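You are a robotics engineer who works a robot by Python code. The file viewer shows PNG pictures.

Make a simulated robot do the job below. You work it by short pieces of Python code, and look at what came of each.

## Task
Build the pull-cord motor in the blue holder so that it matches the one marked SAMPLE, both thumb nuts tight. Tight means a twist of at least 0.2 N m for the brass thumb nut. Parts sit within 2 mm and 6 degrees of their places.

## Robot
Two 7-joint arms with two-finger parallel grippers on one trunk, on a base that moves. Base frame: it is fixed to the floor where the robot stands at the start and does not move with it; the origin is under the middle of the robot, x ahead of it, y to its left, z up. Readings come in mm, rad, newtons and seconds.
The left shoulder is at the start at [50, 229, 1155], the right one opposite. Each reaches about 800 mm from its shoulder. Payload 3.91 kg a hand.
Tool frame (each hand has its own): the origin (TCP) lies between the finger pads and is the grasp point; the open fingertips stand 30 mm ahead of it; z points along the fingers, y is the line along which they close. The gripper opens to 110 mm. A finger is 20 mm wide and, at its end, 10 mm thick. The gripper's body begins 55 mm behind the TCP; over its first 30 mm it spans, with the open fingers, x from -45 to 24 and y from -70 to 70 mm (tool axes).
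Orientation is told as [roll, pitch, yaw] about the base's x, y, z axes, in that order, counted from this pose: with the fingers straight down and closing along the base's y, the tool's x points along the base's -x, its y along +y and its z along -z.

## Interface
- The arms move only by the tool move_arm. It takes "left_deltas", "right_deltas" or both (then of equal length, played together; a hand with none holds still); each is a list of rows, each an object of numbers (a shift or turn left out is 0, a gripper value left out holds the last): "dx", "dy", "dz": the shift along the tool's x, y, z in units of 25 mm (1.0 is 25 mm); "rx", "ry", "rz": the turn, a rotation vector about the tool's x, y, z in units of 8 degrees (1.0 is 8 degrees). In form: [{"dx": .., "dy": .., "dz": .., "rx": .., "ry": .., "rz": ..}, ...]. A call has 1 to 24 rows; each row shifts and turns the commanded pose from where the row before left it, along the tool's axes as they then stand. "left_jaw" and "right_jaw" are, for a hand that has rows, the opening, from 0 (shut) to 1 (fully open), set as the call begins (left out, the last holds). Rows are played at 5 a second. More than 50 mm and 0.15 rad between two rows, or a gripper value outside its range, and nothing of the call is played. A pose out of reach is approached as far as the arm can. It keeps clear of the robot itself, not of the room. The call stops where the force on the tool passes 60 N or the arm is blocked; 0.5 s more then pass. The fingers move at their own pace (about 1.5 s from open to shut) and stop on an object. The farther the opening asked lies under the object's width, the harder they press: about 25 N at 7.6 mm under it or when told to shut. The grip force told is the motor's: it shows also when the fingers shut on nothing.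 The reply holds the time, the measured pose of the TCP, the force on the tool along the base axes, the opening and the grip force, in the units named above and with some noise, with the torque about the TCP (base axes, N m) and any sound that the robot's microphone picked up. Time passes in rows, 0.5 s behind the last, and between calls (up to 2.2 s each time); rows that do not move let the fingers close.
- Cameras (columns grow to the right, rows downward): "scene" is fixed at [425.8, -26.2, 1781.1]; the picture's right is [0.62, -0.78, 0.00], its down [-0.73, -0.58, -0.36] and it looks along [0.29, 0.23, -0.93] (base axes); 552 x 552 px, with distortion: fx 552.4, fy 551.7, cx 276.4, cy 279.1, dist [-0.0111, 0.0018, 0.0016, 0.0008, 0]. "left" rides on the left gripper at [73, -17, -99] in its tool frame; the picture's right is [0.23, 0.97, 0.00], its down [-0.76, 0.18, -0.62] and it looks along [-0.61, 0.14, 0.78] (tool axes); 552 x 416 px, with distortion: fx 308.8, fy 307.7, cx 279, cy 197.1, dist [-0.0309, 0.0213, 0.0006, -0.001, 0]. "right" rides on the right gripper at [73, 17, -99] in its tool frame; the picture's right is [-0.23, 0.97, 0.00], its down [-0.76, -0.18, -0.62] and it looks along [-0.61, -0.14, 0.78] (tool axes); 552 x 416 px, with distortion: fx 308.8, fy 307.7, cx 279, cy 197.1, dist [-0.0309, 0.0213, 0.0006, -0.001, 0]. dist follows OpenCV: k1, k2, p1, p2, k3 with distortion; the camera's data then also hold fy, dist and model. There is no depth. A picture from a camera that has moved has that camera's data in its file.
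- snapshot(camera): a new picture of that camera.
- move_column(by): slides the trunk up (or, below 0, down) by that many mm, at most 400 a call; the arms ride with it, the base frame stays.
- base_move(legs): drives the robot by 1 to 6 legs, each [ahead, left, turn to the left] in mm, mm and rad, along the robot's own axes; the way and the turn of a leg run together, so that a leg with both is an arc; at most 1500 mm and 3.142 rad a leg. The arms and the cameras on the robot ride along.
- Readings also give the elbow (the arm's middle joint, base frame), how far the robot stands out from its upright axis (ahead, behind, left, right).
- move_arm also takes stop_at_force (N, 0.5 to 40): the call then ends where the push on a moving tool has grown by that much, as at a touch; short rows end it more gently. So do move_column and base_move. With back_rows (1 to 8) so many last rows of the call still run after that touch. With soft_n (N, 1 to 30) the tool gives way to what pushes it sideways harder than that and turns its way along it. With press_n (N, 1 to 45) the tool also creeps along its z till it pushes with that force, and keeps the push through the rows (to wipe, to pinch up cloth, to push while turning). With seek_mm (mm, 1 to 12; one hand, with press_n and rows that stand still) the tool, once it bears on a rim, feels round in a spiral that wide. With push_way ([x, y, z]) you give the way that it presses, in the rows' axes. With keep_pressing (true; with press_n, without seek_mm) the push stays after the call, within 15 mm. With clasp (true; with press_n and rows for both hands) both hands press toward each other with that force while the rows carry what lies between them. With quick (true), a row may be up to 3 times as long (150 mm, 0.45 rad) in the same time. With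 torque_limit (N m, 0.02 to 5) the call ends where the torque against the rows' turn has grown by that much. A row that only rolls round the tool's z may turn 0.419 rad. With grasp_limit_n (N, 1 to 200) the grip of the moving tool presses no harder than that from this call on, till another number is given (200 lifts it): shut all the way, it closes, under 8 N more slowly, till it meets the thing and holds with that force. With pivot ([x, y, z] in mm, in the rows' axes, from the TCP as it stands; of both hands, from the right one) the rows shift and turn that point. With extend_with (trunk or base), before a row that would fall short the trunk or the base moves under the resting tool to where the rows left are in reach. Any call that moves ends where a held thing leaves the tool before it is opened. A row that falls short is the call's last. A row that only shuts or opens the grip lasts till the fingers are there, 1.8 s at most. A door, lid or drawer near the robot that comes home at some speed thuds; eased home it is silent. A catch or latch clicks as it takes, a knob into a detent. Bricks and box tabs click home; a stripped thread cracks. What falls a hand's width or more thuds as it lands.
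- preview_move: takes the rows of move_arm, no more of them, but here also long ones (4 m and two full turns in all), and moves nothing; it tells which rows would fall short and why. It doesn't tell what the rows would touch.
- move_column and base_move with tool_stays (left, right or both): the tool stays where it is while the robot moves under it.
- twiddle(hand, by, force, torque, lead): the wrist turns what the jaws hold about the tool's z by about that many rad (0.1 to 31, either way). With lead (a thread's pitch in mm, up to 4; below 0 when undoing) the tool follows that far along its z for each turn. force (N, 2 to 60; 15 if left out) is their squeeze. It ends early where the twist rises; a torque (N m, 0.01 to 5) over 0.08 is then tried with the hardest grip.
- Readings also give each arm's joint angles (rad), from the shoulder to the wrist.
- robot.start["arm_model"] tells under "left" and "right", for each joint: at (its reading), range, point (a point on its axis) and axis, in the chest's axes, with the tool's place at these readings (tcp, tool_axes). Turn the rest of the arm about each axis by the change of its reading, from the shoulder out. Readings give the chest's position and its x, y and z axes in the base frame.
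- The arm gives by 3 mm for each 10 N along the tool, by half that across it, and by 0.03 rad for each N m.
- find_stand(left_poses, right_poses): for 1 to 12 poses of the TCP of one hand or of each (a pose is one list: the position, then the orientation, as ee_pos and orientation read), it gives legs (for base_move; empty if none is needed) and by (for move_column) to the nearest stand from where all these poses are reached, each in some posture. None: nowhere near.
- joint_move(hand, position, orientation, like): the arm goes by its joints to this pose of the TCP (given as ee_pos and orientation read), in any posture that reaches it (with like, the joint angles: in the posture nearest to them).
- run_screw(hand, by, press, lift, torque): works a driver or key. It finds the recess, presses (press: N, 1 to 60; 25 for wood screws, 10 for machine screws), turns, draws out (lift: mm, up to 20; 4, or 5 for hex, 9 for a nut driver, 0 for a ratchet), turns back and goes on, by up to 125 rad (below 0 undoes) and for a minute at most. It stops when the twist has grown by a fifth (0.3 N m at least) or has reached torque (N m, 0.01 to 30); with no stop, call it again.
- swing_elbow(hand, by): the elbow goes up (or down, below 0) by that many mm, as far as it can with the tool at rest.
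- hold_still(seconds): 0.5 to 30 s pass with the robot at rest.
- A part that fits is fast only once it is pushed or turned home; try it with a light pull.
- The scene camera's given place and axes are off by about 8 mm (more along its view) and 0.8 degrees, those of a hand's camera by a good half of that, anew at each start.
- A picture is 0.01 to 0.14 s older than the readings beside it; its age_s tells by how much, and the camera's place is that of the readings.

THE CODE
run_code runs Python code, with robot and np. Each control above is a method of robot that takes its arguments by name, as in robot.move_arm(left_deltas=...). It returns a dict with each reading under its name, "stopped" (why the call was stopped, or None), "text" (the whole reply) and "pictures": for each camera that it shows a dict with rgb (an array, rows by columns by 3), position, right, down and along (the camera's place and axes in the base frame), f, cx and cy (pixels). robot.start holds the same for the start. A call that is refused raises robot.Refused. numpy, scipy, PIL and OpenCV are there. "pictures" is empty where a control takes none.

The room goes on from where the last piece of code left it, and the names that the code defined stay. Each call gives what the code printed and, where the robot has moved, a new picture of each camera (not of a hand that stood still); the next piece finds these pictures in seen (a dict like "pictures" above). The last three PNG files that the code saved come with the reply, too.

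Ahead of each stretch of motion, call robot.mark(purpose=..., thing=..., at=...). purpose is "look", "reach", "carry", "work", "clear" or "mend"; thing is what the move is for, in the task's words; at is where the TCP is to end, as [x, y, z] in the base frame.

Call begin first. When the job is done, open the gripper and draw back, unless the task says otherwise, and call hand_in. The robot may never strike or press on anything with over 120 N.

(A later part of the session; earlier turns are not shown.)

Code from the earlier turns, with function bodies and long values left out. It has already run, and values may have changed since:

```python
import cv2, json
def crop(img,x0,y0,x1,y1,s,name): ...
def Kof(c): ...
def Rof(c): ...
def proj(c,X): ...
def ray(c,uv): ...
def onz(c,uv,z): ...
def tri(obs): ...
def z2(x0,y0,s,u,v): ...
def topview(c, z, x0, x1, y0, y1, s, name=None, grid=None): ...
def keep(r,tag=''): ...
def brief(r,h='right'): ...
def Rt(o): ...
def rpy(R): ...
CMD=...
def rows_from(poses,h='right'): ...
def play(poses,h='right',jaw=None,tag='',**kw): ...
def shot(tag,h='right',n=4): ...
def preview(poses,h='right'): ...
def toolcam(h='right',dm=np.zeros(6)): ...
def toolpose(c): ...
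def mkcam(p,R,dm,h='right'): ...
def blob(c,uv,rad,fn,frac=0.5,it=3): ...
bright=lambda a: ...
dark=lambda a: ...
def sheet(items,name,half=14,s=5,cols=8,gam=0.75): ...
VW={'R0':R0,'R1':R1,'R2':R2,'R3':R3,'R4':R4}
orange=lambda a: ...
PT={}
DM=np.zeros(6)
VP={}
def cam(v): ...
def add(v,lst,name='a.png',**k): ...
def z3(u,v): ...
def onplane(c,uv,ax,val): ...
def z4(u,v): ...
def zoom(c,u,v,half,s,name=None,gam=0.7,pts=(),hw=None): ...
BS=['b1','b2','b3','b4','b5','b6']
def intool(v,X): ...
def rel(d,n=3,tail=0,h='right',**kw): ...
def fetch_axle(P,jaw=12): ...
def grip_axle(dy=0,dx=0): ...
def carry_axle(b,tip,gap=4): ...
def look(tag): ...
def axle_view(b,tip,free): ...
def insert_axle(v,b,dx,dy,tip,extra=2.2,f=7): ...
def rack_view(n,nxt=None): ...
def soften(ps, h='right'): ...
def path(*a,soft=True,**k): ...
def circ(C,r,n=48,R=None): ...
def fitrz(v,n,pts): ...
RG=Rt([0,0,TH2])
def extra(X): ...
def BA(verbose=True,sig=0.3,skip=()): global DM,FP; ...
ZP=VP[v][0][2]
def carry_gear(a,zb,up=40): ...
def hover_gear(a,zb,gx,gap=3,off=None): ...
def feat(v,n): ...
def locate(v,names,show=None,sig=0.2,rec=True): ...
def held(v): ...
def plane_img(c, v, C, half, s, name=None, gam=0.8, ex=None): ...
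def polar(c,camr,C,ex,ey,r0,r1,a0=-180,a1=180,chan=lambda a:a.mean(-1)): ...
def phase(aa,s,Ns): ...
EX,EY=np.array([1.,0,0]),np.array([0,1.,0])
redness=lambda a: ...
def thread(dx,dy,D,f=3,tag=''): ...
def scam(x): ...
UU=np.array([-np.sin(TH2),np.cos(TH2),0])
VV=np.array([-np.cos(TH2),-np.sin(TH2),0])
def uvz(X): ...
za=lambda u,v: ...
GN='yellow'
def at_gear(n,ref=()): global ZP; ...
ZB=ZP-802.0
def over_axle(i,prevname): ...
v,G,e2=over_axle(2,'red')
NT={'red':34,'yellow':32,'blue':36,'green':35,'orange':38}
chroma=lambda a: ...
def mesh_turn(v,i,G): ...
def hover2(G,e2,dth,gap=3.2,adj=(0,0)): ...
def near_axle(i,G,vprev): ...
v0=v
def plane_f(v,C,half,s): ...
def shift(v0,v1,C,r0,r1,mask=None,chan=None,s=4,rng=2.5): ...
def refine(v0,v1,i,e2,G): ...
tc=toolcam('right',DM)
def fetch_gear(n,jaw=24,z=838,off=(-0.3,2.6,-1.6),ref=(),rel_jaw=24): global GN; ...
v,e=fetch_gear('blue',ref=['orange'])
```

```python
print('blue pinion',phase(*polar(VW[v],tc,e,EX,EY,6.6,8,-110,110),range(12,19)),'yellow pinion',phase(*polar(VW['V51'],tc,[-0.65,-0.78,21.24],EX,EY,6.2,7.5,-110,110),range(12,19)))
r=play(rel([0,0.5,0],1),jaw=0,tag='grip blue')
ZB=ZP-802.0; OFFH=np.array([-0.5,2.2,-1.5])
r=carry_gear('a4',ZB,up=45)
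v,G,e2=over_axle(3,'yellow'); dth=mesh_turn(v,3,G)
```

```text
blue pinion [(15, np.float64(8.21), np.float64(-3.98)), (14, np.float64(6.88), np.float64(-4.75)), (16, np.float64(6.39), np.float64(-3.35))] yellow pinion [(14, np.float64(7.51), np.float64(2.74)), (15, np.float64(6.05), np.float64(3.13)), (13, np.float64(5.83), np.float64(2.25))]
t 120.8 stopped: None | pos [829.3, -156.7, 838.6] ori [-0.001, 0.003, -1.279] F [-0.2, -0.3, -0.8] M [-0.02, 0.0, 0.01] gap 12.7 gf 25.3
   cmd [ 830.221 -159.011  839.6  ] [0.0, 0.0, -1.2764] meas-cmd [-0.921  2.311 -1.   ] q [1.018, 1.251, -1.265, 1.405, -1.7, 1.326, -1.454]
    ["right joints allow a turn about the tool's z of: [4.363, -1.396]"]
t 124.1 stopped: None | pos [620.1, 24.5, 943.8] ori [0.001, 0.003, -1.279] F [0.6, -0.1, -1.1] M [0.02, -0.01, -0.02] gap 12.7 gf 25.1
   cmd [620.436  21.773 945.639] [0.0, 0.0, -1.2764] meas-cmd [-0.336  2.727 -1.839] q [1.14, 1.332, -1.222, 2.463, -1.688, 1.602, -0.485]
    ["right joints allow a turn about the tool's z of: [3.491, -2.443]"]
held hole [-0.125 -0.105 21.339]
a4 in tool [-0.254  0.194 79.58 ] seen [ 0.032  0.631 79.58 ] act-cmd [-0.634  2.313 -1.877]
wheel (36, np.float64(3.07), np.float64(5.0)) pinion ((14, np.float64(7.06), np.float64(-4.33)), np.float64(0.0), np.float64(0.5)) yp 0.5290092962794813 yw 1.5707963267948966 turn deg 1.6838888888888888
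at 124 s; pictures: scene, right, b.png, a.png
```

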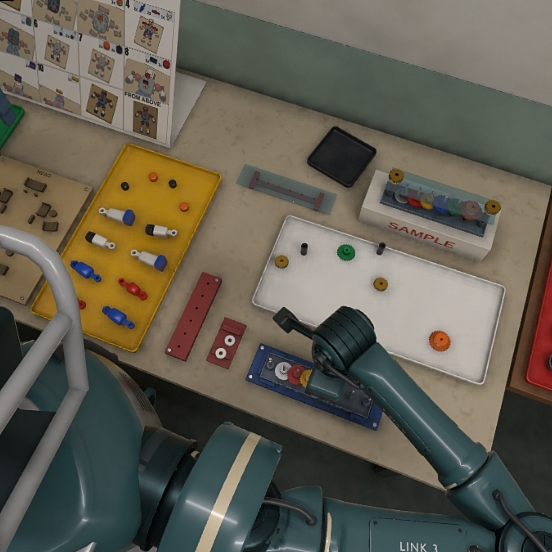

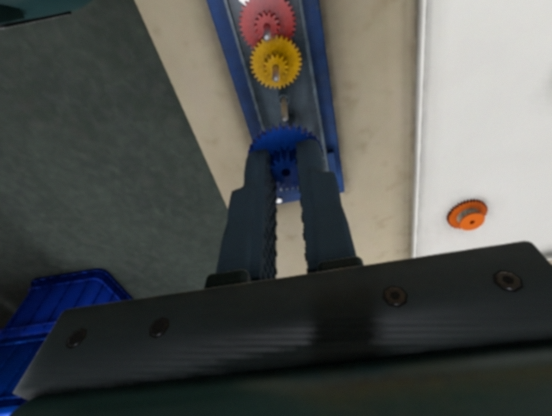

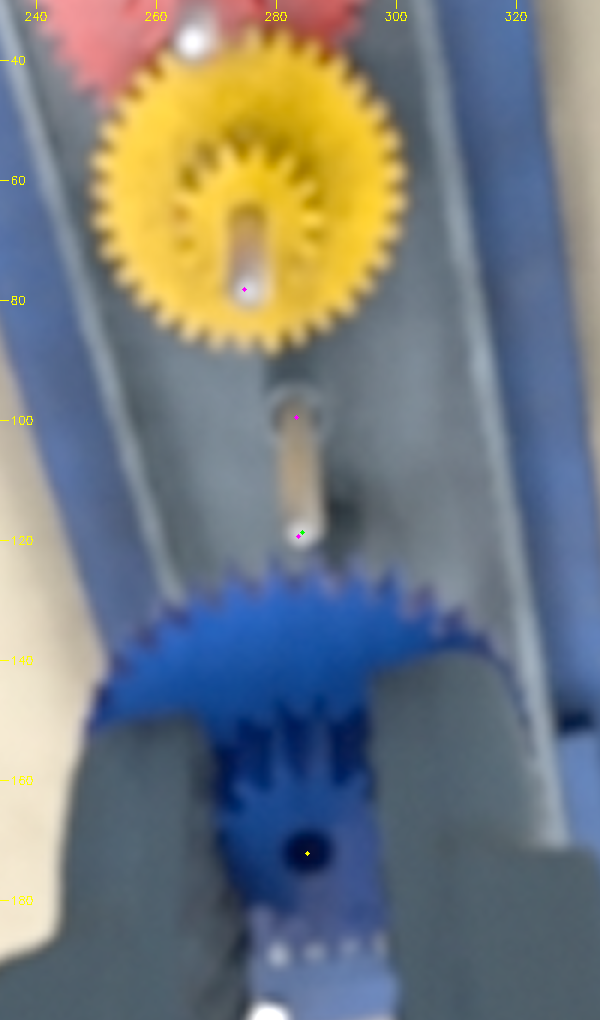

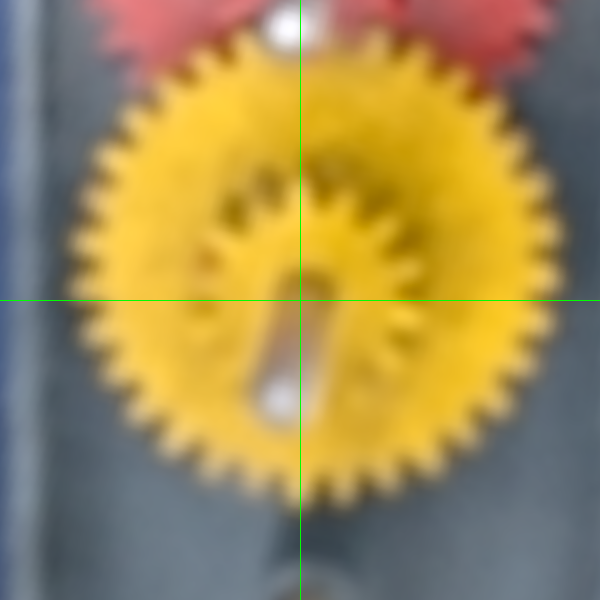

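```python
def fixz(v,e2,z=863.3):
    q=proj(tc,e2)[0]; return intool(v,onz(cam(v),q,z))
e2=fixz(v,e2); print(e2)
r=hover2(G,e2,dth); v0=v
v=near_axle(3,G,v0); err=refine(v0,v,3,e2,G)
```

```text
[-0.36   0.559 80.461]
t 125.8 stopped: None | pos [620.0, 24.3, 903.0] ori [0.0, 0.0, -1.305] F [0.3, 0.8, 0.1] M [-0.02, 0.0, 0.01] gap 12.7 gf 25.0
   cmd [621.144  21.739 904.317] [0.0, 0.0, -1.3058] meas-cmd [-1.144  2.561 -1.317] q [1.038, 1.316, -1.288, 2.433, -1.833, 1.517, -0.464]
    ["right joints allow a turn about the tool's z of: [3.491, -2.443]"]
act-cmd [-1.52   2.757 -1.767] a4 in tool (encoders) [-0.471  0.312  2.43 ]
shifts [[-0.91, 0.14, 0.92], [-0.83, 0.17, 0.86], [1.2, 0.22, 0.48]]
error [-0.434 -0.168  3.312]
at 126 s; pictures: scene, right
```

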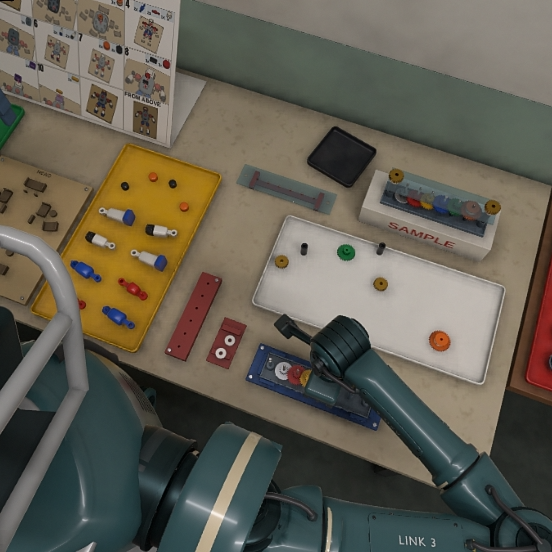

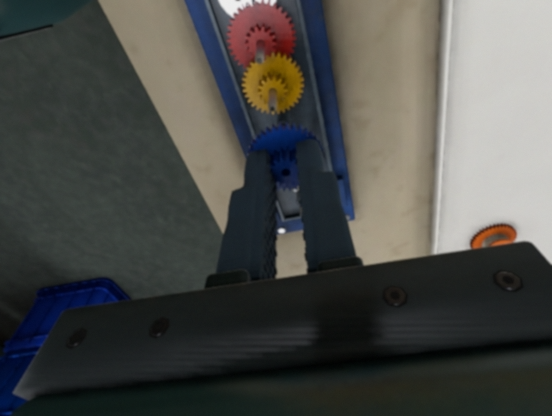

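```python
r,v=thread(-0.3,-0.15,VP[v][0][2]-ZB-PT['b4'][2]+0.8)
```

```text
t 129.6 stopped: stopped in row 15 (right hand): the force on the tool changed by as much as was asked; the commanded pose now lies on the row's line, as far along as the tool got | pos [620.0, 23.4, 867.7] ori [0.0, 0.0, -1.305] F [0.0, 0.5, -0.6] M [-0.03, 0.04, -0.03] gap 12.7 gf 25.5
   cmd [621.078  21.41  868.743] [0.0, 0.0, -1.3058] meas-cmd [-1.078  1.99  -1.043] q [0.958, 1.297, -1.342, 2.391, -1.946, 1.443, -0.469]
    ["right joints allow a turn about the tool's z of: [3.491, -2.443]", "stopped in row 15 (right hand): the force on the tool changed by as much as was asked; the commanded pose now lies on the row's line, as far along as the tool got"]
gear bottom z 832.1400201780302 [620.13   24.055 868.079]
at 130 s; pictures: scene, right, b.png
```

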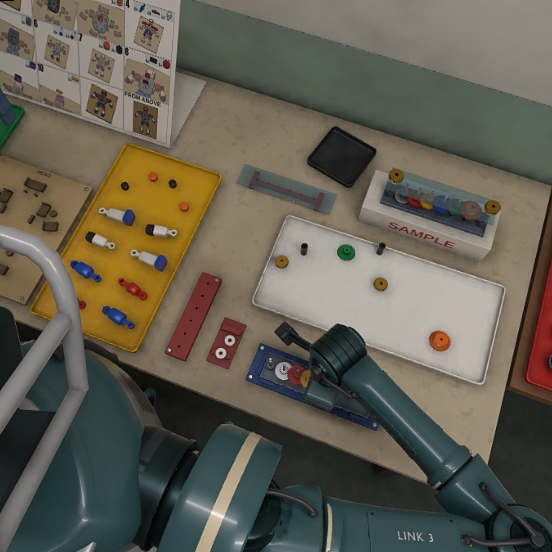

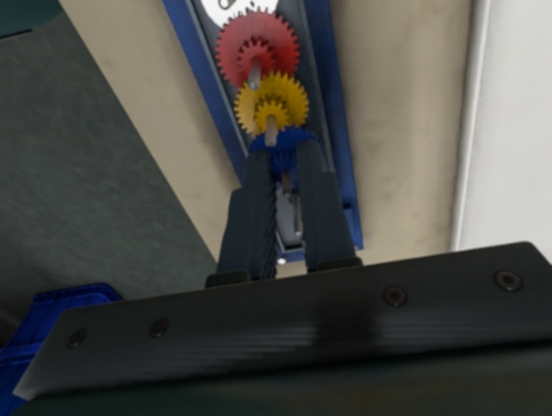

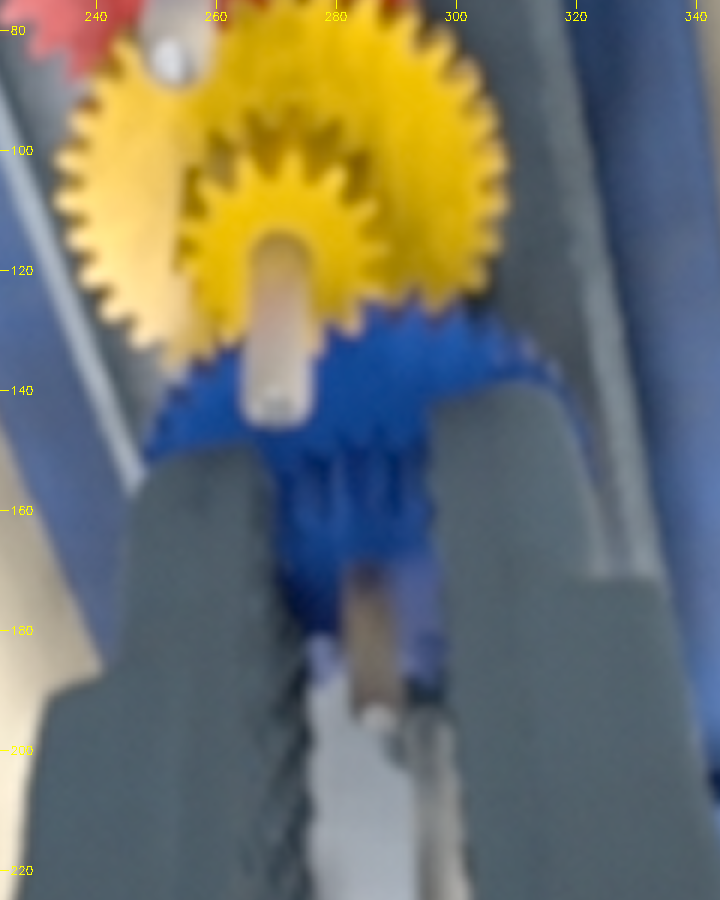

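```python
v,e=fetch_gear('green',ref=['nut2','sp2'])
print('green pinion',phase(*polar(VW[v],tc,e,EX,EY,6.2,7.6,-110,110),range(12,19)))
```

```text
t 130.1 stopped: None | pos [620.1, 23.3, 867.7] ori [0.0, 0.0, -1.305] F [0.0, -0.2, 0.5] M [-0.04, 0.0, -0.05] gap 24.5 gf 0.1
   cmd [621.078  21.41  869.279] [0.0, 0.0, -1.3058] meas-cmd [-0.978  1.89  -1.579] q [0.958, 1.297, -1.342, 2.391, -1.946, 1.443, -0.469]
    ["right joints allow a turn about the tool's z of: [3.491, -2.443]"]
t 133.3 stopped: None | pos [861.4, 139.6, 839.6] ori [-0.001, 0.001, -1.273] F [-0.4, -1.4, -0.6] M [0.0, 0.0, 0.0] gap 24.5 gf 0.0
   cmd [860.658 137.743 839.6  ] [0.0, 0.0, -1.2764] meas-cmd [0.742 1.857 0.   ] q [1.169, 0.581, -1.318, 1.255, -1.894, 1.491, -0.956]
    ["right joints allow a turn about the tool's z of: [4.363, -2.094]"]
V59 pose [860.992 140.123 844.738] [   -1.42     -0.327 -1273.062] d [-0.343  0.011  6.259] act-cmd [0.334 2.381 5.138] res {'nut2': 0.25, 'sp2': 0.22}
green in tool [ 0.405 -0.502 28.149] seen [-3.317 -1.116 28.149] ZP 844.7375208101761
green pinion [(14, np.float64(6.01), np.float64(9.91)), (13, np.float64(5.2), np.float64(10.02)), (15, np.float64(4.53), np.float64(9.82))]
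at 133 s; pictures: scene, right, b.png
```

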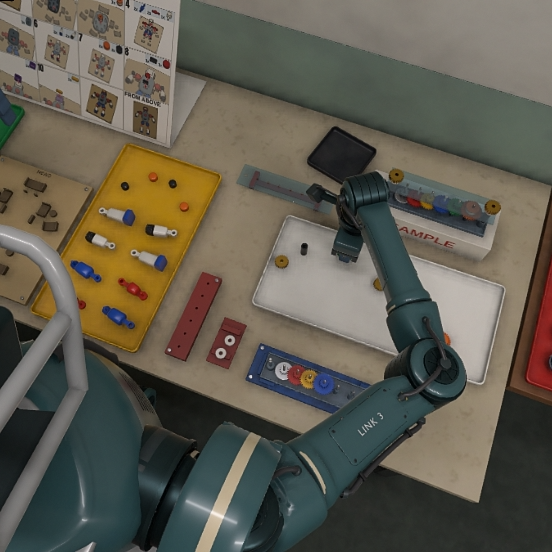

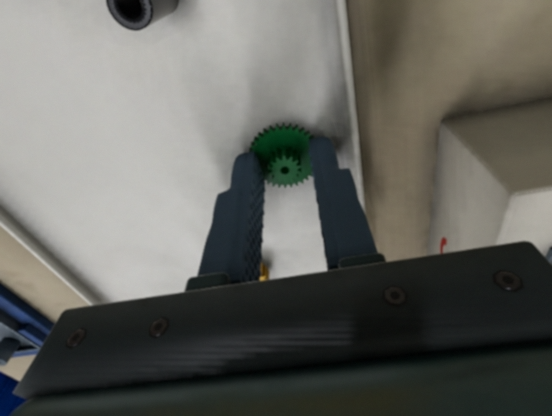

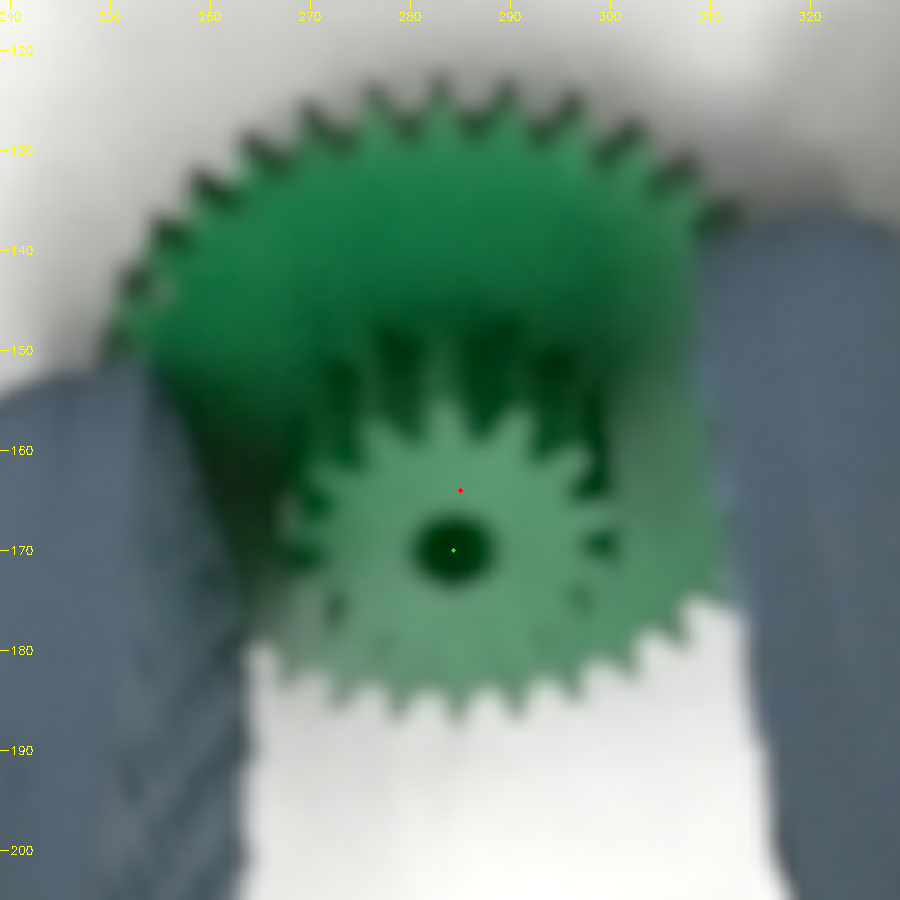

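```python
VP[v]=toolpose(VW[v]); ZP=VP[v][0][2]; print(ZP,intool(v,PT['green']))
r=play(rel([0,0,0],1),jaw=0,tag='grip green')
ZB=ZP-802.0; NT['green']=34
PT['a5']=np.r_[PT['b5'][:2],863.3]; PT['a6']=np.r_[PT['b6'][:2],863.3]
r=carry_gear('a5',ZB,up=43)
v,G,e2=over_axle(4,'blue')
def mesh_turn(v,i,G,NP=14):
    N=NT[GN]; rp=N/2
    w=phase(*polar(VW[v],tc,[G[0],G[1],ZP-805],EX,EY,rp-0.8,rp+0.6,-45,35,chroma),[N])[0]
    e=intool(v,PT[BS[i-1]]+[0,0,14.6]); best=None; q=NP/2
    for dx in np.arange(-1.5,1.6,0.25):
        for dy in np.arange(-1.5,1.6,0.25):
            ph=phase(*polar(VW[v],tc,e+[dx,dy,0],EX,EY,q-0.8,q+0.4,-130,130),[NP])[0]
            if best is None or ph[1]>best[0][1]: best=(ph,dx,dy)
    ph=best[0]; yp=-q*np.radians(ph[2])+(np.pi/2 if NP%2 else 0); yw=rp*np.radians(w[2])
    need=(yp+np.pi/2-yw+np.pi/2)%np.pi-np.pi/2
    print('wheel',w,'pinion',best,'yp',yp,'yw',yw,'turn deg',np.degrees(need/rp))
    return need/rp
dth=mesh_turn(v,4,G,15)
```

```text
838.478700707166 [ 0.516 -0.83  21.89 ]
t 134.1 stopped: None | pos [861.4, 139.7, 839.4] ori [-0.001, 0.001, -1.273] F [0.0, -0.5, 0.0] M [0.01, 0.04, 0.02] gap 11.8 gf 25.4
   cmd [860.658 137.743 839.6  ] [0.0, 0.0, -1.2764] meas-cmd [ 0.742  1.957 -0.2  ] q [1.169, 0.579, -1.319, 1.255, -1.894, 1.491, -0.955]
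    ["right joints allow a turn about the tool's z of: [4.363, -2.094]"]
t 137.3 stopped: None | pos [627.0, 0.7, 941.6] ori [-0.001, 0.001, -1.273] F [-0.2, -0.3, 0.7] M [-0.01, -0.02, 0.01] gap 11.8 gf 25.0
   cmd [627.765  -1.576 944.179] [0.0, 0.0, -1.2764] meas-cmd [-0.765  2.276 -2.579] q [1.08, 1.417, -1.176, 2.44, -1.684, 1.567, -0.593]
    ["right joints allow a turn about the tool's z of: [3.491, -2.269]"]
held hole [ 0.548 -0.211 21.879]
a5 in tool [-0.397 -0.14  79.077] seen [-0.109  1.032 79.077] act-cmd [-0.289  2.688 -1.802]
wheel (34, np.float64(2.95), np.float64(1.78)) pinion ((15, np.float64(4.75), np.float64(-1.68)), np.float64(-1.5), np.float64(0.25)) yp 1.7907078125461822 yw 0.5281366316534841 turn deg -1.038823529411766
at 137 s; pictures: scene, right, b.png, a.png
```

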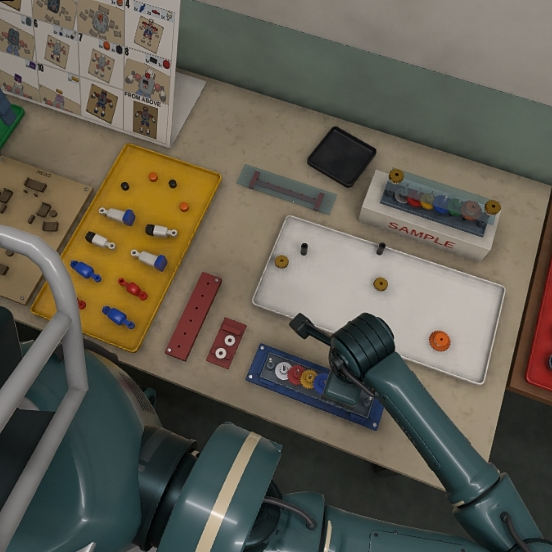

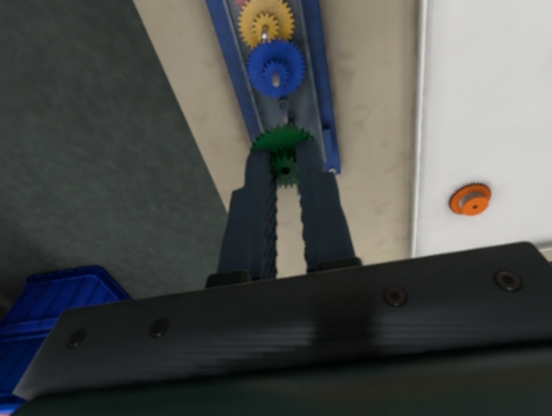

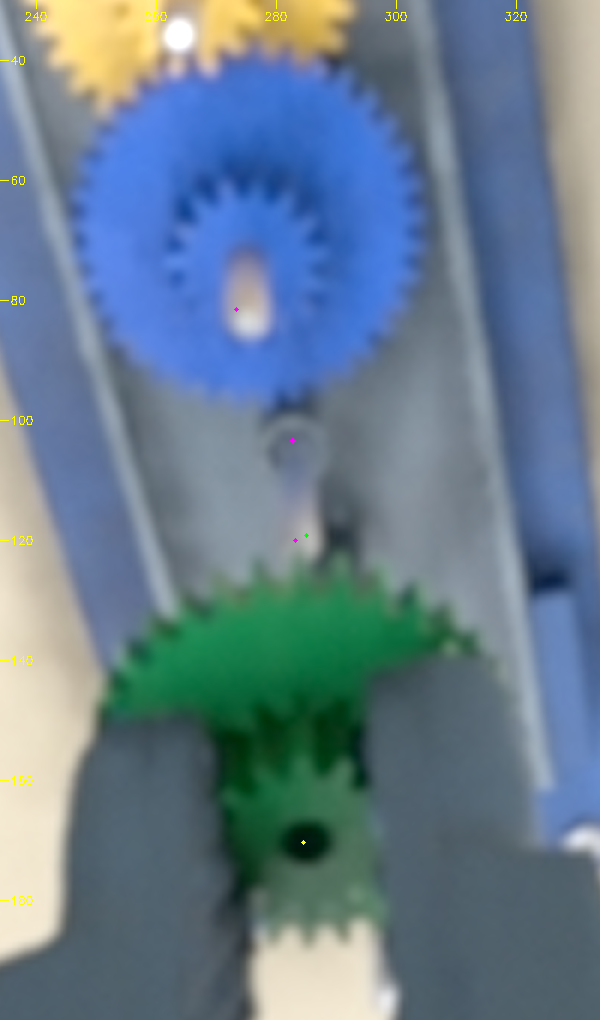

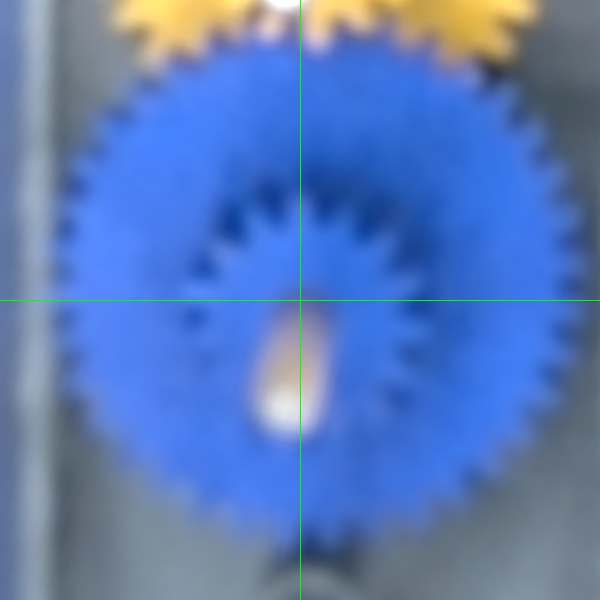

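```python
zoom(VW[v],284,112,18,24,'b.png',gam=1,pts=[(*proj(tc,intool(v,PT[n])+[-1.0,0.3,0])[0],(255,0,255)) for n in ['a5','b5']]);
```

```text
at 137 s; pictures: b.png
```

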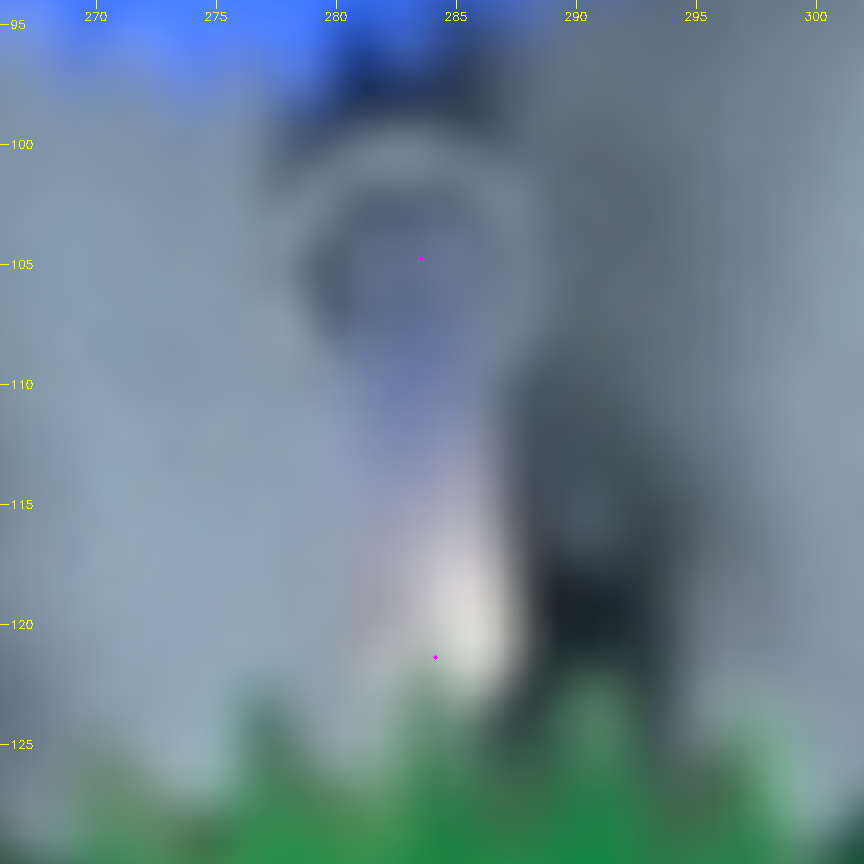

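```python
e2=intool(v,PT['a5'])+[-1.0,0.35,0]; G[1]=-0.1
r=hover2(G,e2,dth); v0=v
v=near_axle(4,G,v0); err=refine(v0,v,4,e2,G)
```

```text
t 138.8 stopped: None | pos [627.6, -0.8, 902.6] ori [0.0, 0.0, -1.259] F [0.2, 0.4, 0.3] M [0.04, -0.01, 0.0] gap 11.8 gf 25.1
   cmd [628.635  -3.342 904.78 ] [0.0, 0.0, -1.2583] meas-cmd [-1.035  2.542 -2.18 ] q [0.984, 1.41, -1.243, 2.412, -1.819, 1.471, -0.616]
    ["right joints allow a turn about the tool's z of: [3.491, -2.269]"]
act-cmd [-1.138  3.277 -3.177] a5 in tool (encoders) [0.172 0.135 1.825]
shifts [[0.24, 1.79, 0.92], [0.28, 1.81, 0.92], [0.09, 1.8, 0.86]]
error [0.959 0.716 1.825]
at 139 s; pictures: scene, right
```

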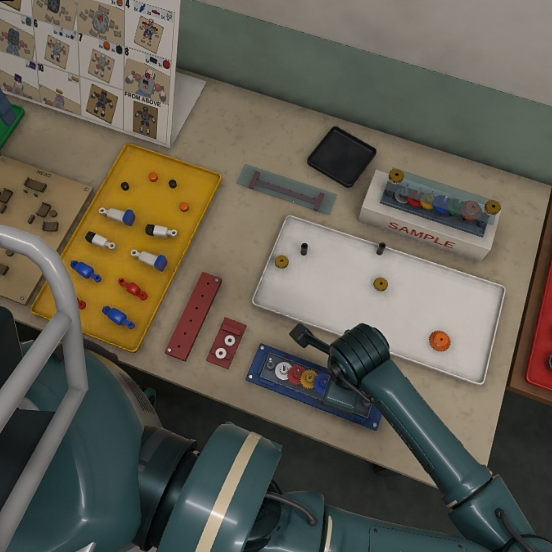

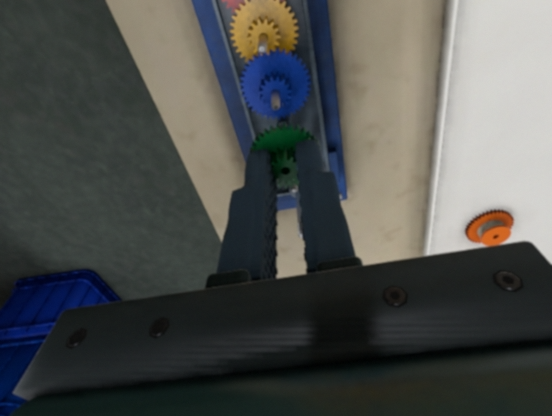

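```python
def thread(dx,dy,D,f=3,zs0=(1.2,2.5,3.8,5.2,7,9.5,13)):
    p,R=CMD['right']; robot.mark(purpose='work',thing=GN+' gear',at=(p+R@[dx,dy,D]).tolist())
    zs=list(zs0)
    while zs[-1]<D-14: zs.append(zs[-1]+4.5)
    zs+=list(np.linspace(zs[-1],D,7)[1:])
    r=play([(p+R@[dx,dy,z],R) for z in zs],stop_at_force=f,tag='thread '+GN)
    v=look(GN+' down'); VP[v]=toolpose(VW[v]); print('gear bottom z',VP[v][0][2]-ZB,VP[v][0])
    if r['stopped']: CMD['right'][0][2]=VP[v][0][2]+1.5
    zoom(VW[v],284,150,75,6,'b.png',hw=60)
    return r,v
r,v=thread(0.75,0.6,VP[v][0][2]-ZB-PT['b5'][2]+1.6,zs0=(0.4,1.2,2.5,3.8,5.2,7,9.5,13))
```

```text
t 142.2 stopped: None | pos [627.5, -0.2, 872.6] ori [0.0, 0.0, -1.259] F [-1.7, 0.2, 0.9] M [-0.02, 0.06, -0.02] gap 11.8 gf 25.2
   cmd [628.976  -2.444 874.873] [0.0, 0.0, -1.2583] meas-cmd [-1.476  2.244 -2.273] q [0.922, 1.382, -1.288, 2.377, -1.909, 1.412, -0.611]
    ["right joints allow a turn about the tool's z of: [3.491, -2.269]"]
gear bottom z 836.0913097011861 [627.639  -0.037 872.57 ]
at 142 s; pictures: scene, right, b.png
```

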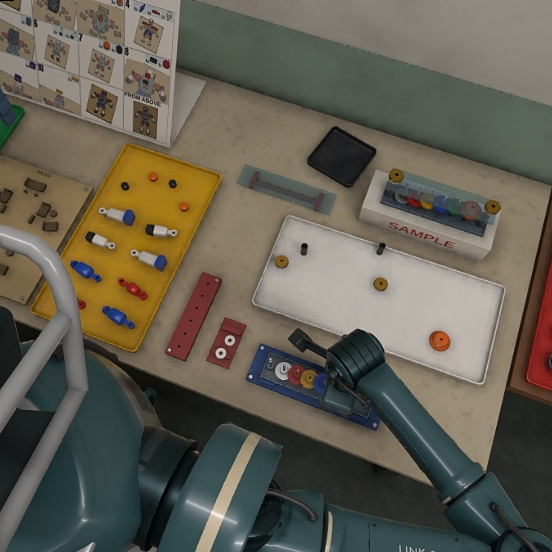

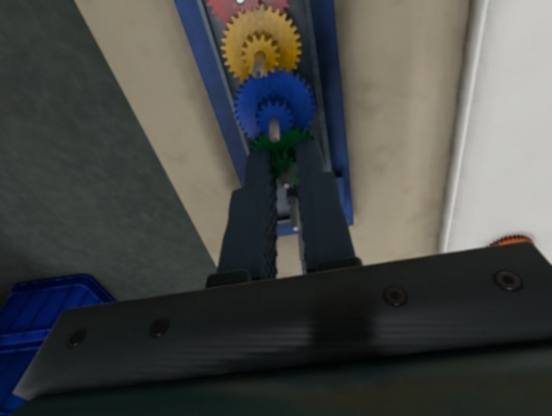

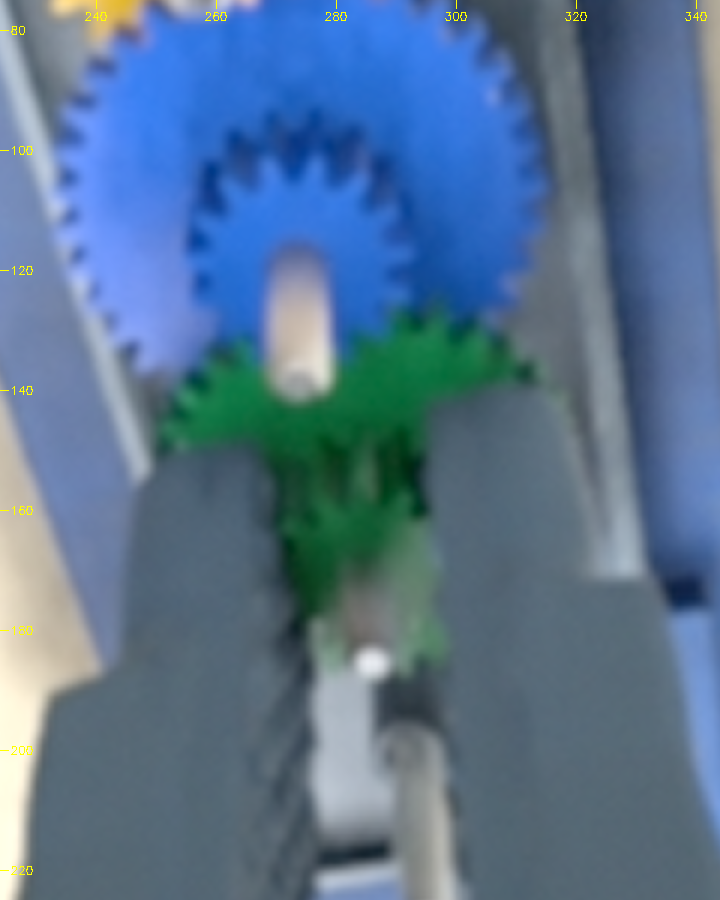

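```python
v,e=fetch_gear('orange',jaw=36,off=(-0.6,2.2,-1.5))
```

```text
t 142.8 stopped: None | pos [627.6, -0.2, 872.6] ori [0.0, 0.0, -1.259] F [-0.1, -1.2, 0.3] M [0.01, 0.01, 0.05] gap 23.9 gf 0.0
   cmd [628.976  -2.444 874.873] [0.0, 0.0, -1.2583] meas-cmd [-1.376  2.244 -2.273] q [0.922, 1.382, -1.288, 2.377, -1.909, 1.412, -0.611]
    ["right joints allow a turn about the tool's z of: [3.491, -2.269]"]
t 146.0 stopped: None | pos [822.0, -95.4, 837.3] ori [0.002, 0.003, -1.275] F [0.5, 0.0, 0.4] M [-0.02, -0.01, 0.0] gap 36.0 gf 0.0
   cmd [820.734 -98.154 839.5  ] [0.0, 0.0, -1.2764] meas-cmd [ 1.266  2.754 -2.2  ] q [1.031, 1.197, -1.271, 1.536, -1.754, 1.358, -1.271]
    ["right joints allow a turn about the tool's z of: [4.189, -1.745]"]
orange in tool [-1.076 -1.342 20.666] seen [-0.508 -0.469 20.666] ZP 837.311826469025
at 146 s; pictures: scene, right, b.png
```

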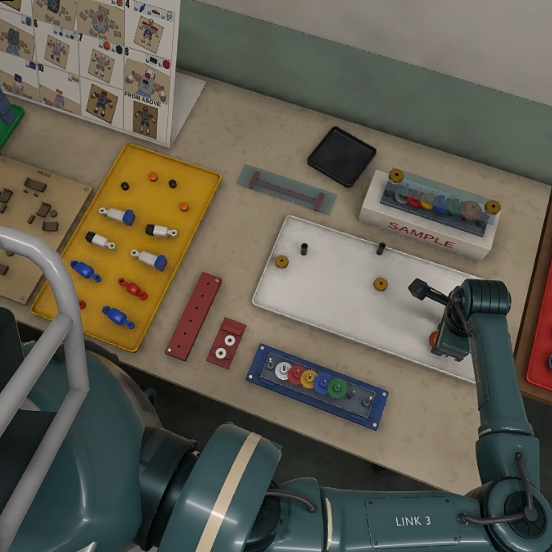

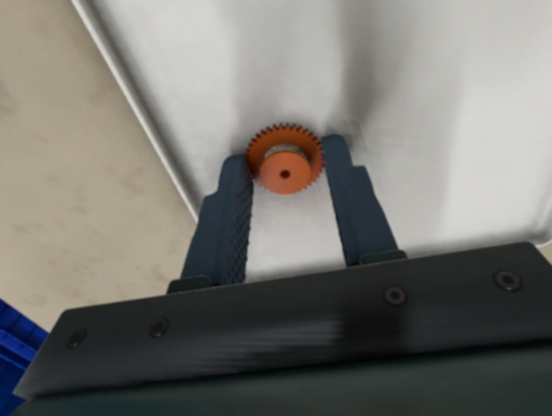

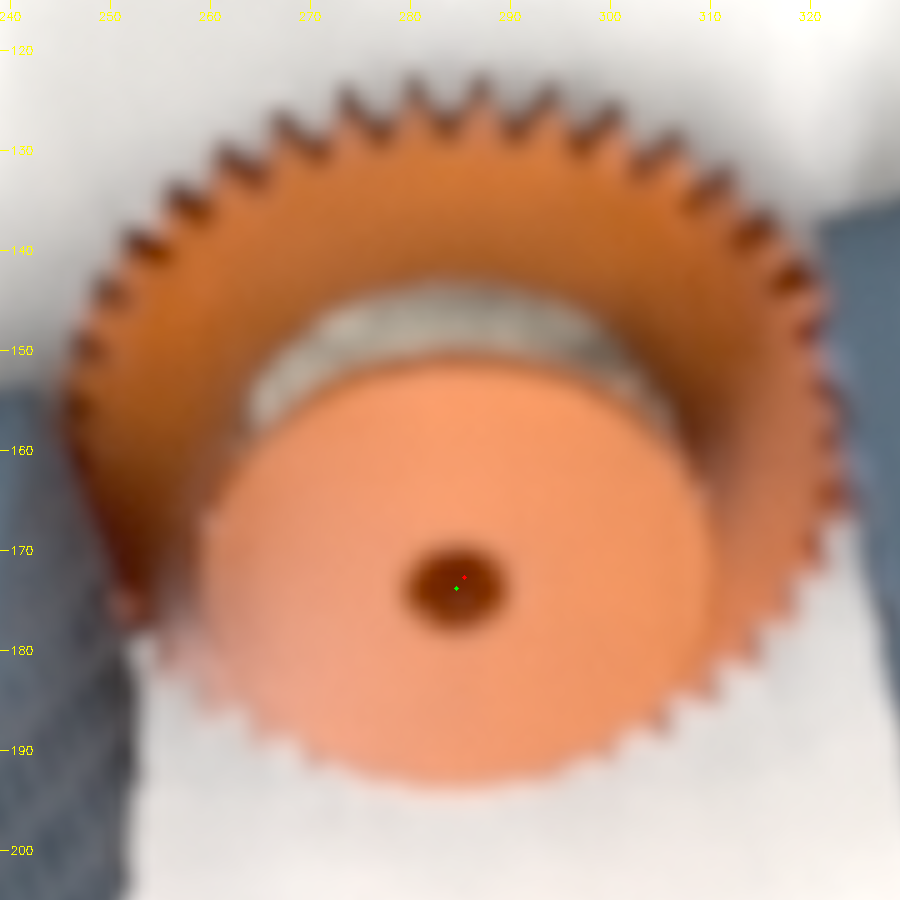

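```python
r=play(rel([0,0,0],1),jaw=0,tag='grip orange')
ZP=837.6; ZB=ZP-802.0; OFFH=np.array([-0.9,2.3,-2.0])
r=carry_gear('a6',ZB,up=48)
v,G,e2=over_axle(5,'green'); dth=mesh_turn(v,5,G,14)
zoom(VW[v],284,112,18,24,'c.png',gam=1,pts=[(*proj(cam(v),PT[n])[0],(255,0,255)) for n in ['a6','b6']]);
```

```text
t 146.8 stopped: None | pos [821.9, -95.5, 837.5] ori [0.002, 0.003, -1.275] F [0.2, -1.0, 0.1] M [-0.03, -0.01, 0.01] gap 21.7 gf 25.5
   cmd [820.734 -98.154 839.5  ] [0.0, 0.0, -1.2764] meas-cmd [ 1.166  2.654 -2.   ] q [1.031, 1.197, -1.271, 1.536, -1.754, 1.358, -1.269]
    ["right joints allow a turn about the tool's z of: [4.189, -1.745]"]
t 149.7 stopped: None | pos [635.0, -24.8, 948.2] ori [0.002, 0.003, -1.275] F [-1.0, 0.0, 0.1] M [0.01, 0.04, -0.03] gap 21.7 gf 24.6
   cmd [635.695 -26.749 948.8  ] [0.0, 0.0, -1.2764] meas-cmd [-0.695  1.949 -0.6  ] q [1.087, 1.518, -1.157, 2.414, -1.637, 1.539, -0.709]
    ["right joints allow a turn about the tool's z of: [3.665, -2.269]"]
held hole [-0.715  0.    21.   ]
a6 in tool [ 0.014 -0.678 84.171] seen [-0.188  0.256 84.171] act-cmd [-0.297  2.303 -1.329]
wheel (38, np.float64(5.92), np.float64(-1.49)) pinion ((14, np.float64(5.7), np.float64(9.32)), np.float64(0.0), np.float64(1.0)) yp -1.1386528040011006 yw -0.49410271123959465 turn deg 2.7931578947368427
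at 150 s; pictures: scene, right, b.png, a.png, c.png
```

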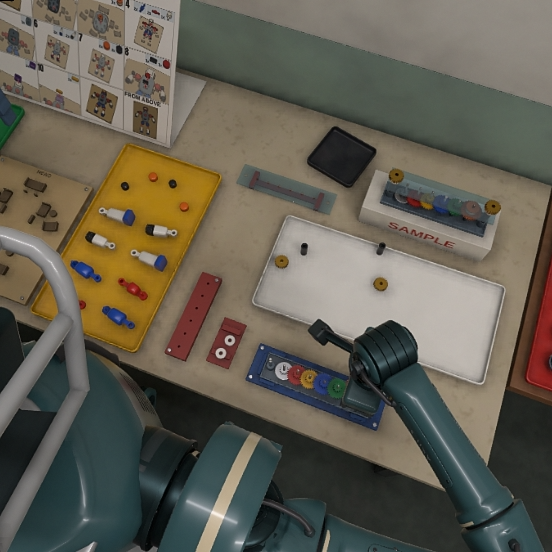

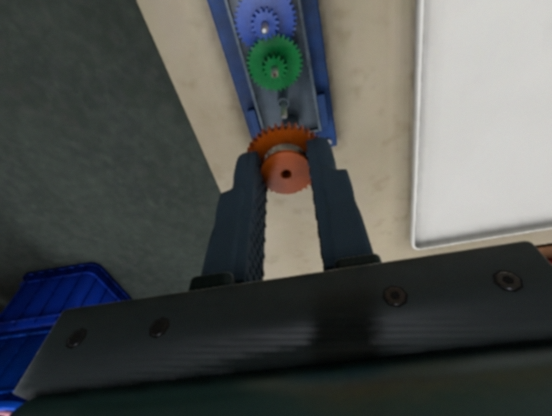

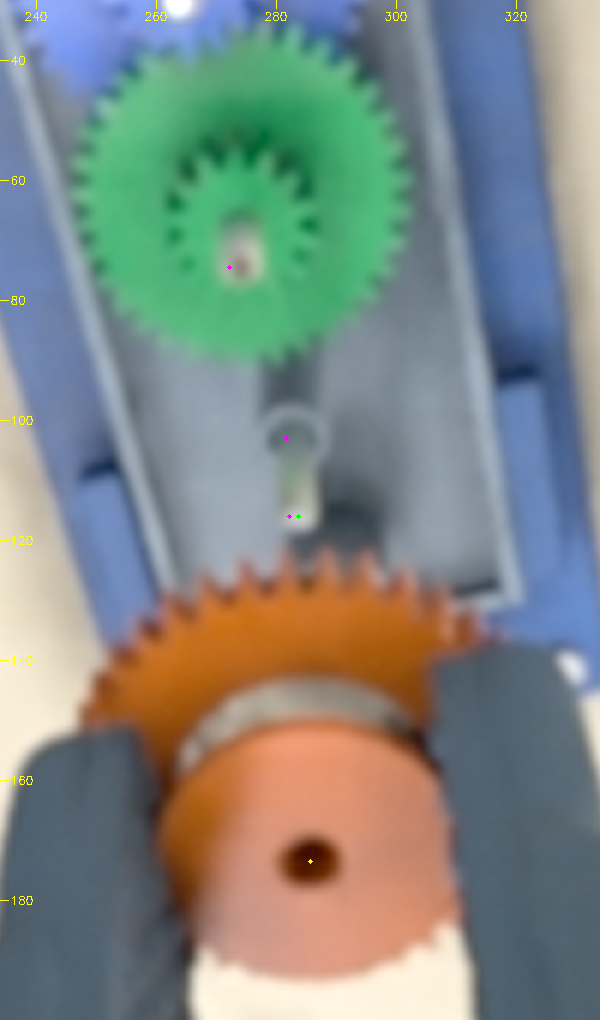

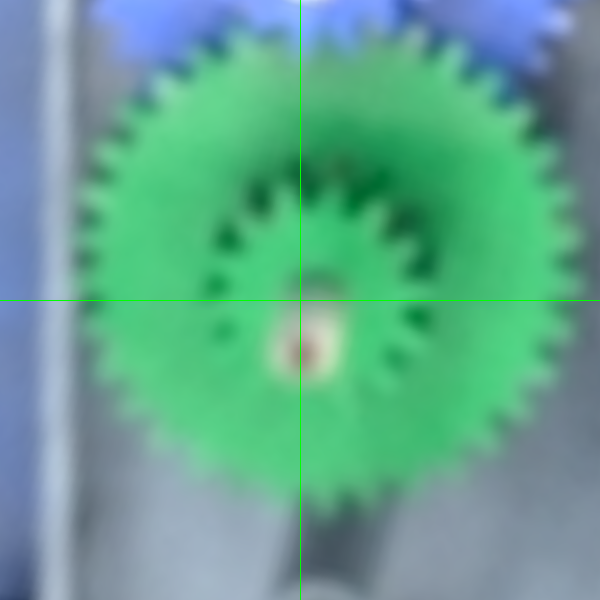

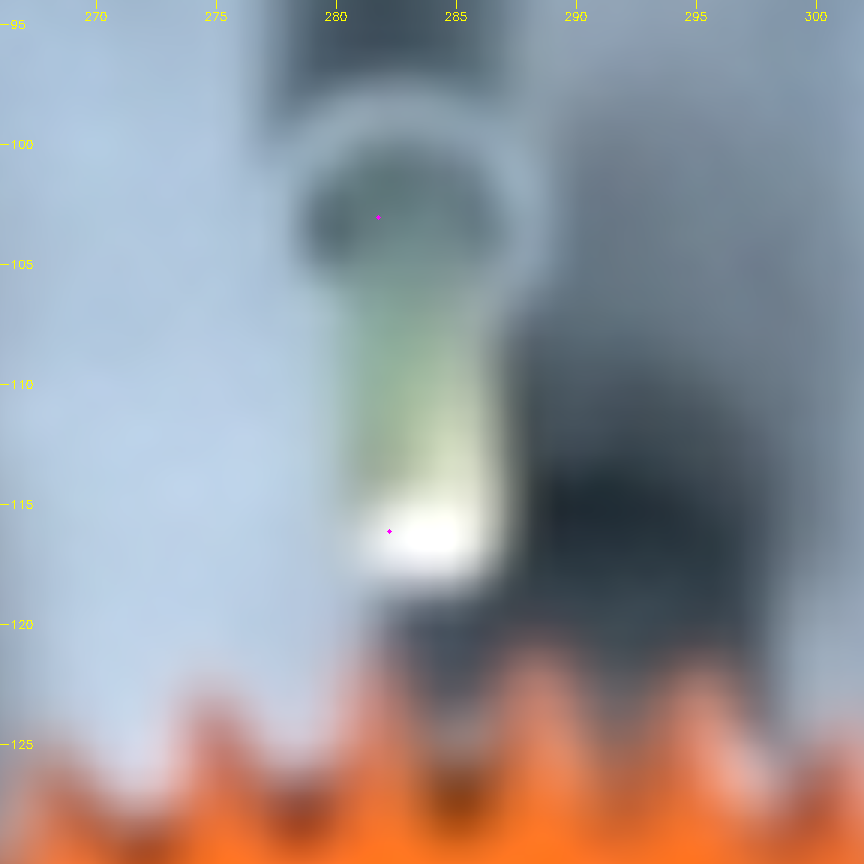

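```python
r=hover2(G,e2,dth,gap=3.6); v0=v
v=near_axle(5,G,v0); err=refine(v0,v,5,e2,G)
```

```text
t 151.3 stopped: None | pos [634.3, -24.8, 902.3] ori [0.0, 0.002, -1.323] F [-0.7, -0.2, 0.2] M [0.01, 0.03, 0.04] gap 21.7 gf 24.9
   cmd [635.82  -26.161 903.829] [0.0, 0.0, -1.3252] meas-cmd [-1.52   1.361 -1.529] q [0.983, 1.496, -1.236, 2.386, -1.784, 1.429, -0.653]
    ["right joints allow a turn about the tool's z of: [3.665, -2.269]"]
act-cmd [-0.91   1.802 -0.937] a6 in tool (encoders) [ 0.641 -0.104  3.992]
shifts [[-0.59, 0.04, 0.76], [-0.66, -0.12, 0.89], [-2.11, -1.11, 0.63]]
error [ 0.208 -0.031  3.991]
at 151 s; pictures: scene, right
```

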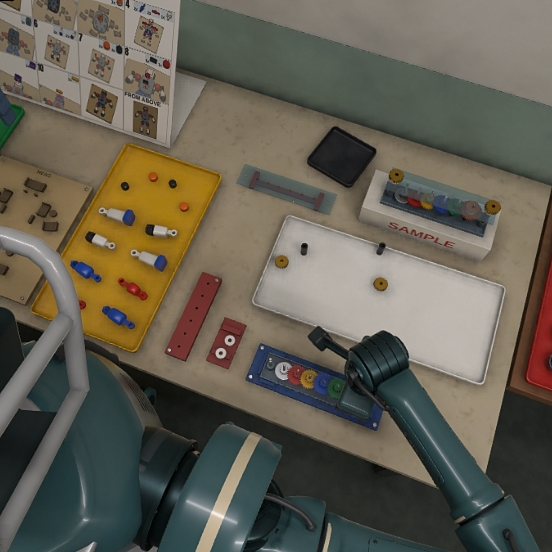

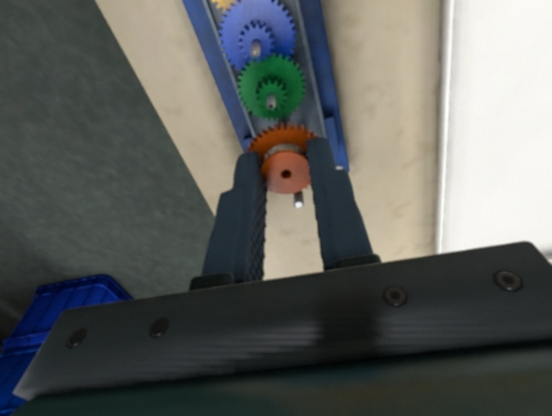

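```python
r,v=thread(0.3,0.15,VP[v][0][2]-ZB-PT['b6'][2]+1.2)
```

```text
t 154.6 stopped: stopped in row 13 (right hand): the force on the tool changed by as much as was asked; the commanded pose now lies on the row's line, as far along as the tool got | pos [634.2, -22.6, 877.8] ori [0.0, 0.002, -1.323] F [-1.2, -0.5, 1.4] M [-0.05, 0.02, 0.01] gap 21.7 gf 25.1
   cmd [635.892 -25.834 877.02 ] [0.0, 0.0, -1.3252] meas-cmd [-1.692  3.234  0.78 ] q [0.929, 1.47, -1.272, 2.361, -1.859, 1.377, -0.642]
    ["right joints allow a turn about the tool's z of: [3.665, -2.269]", "stopped in row 13 (right hand): the force on the tool changed by as much as was asked; the commanded pose now lies on the row's line, as far along as the tool got"]
gear bottom z 843.2384260191034 [634.308 -22.854 878.838]
at 155 s; pictures: scene, right, b.png
```

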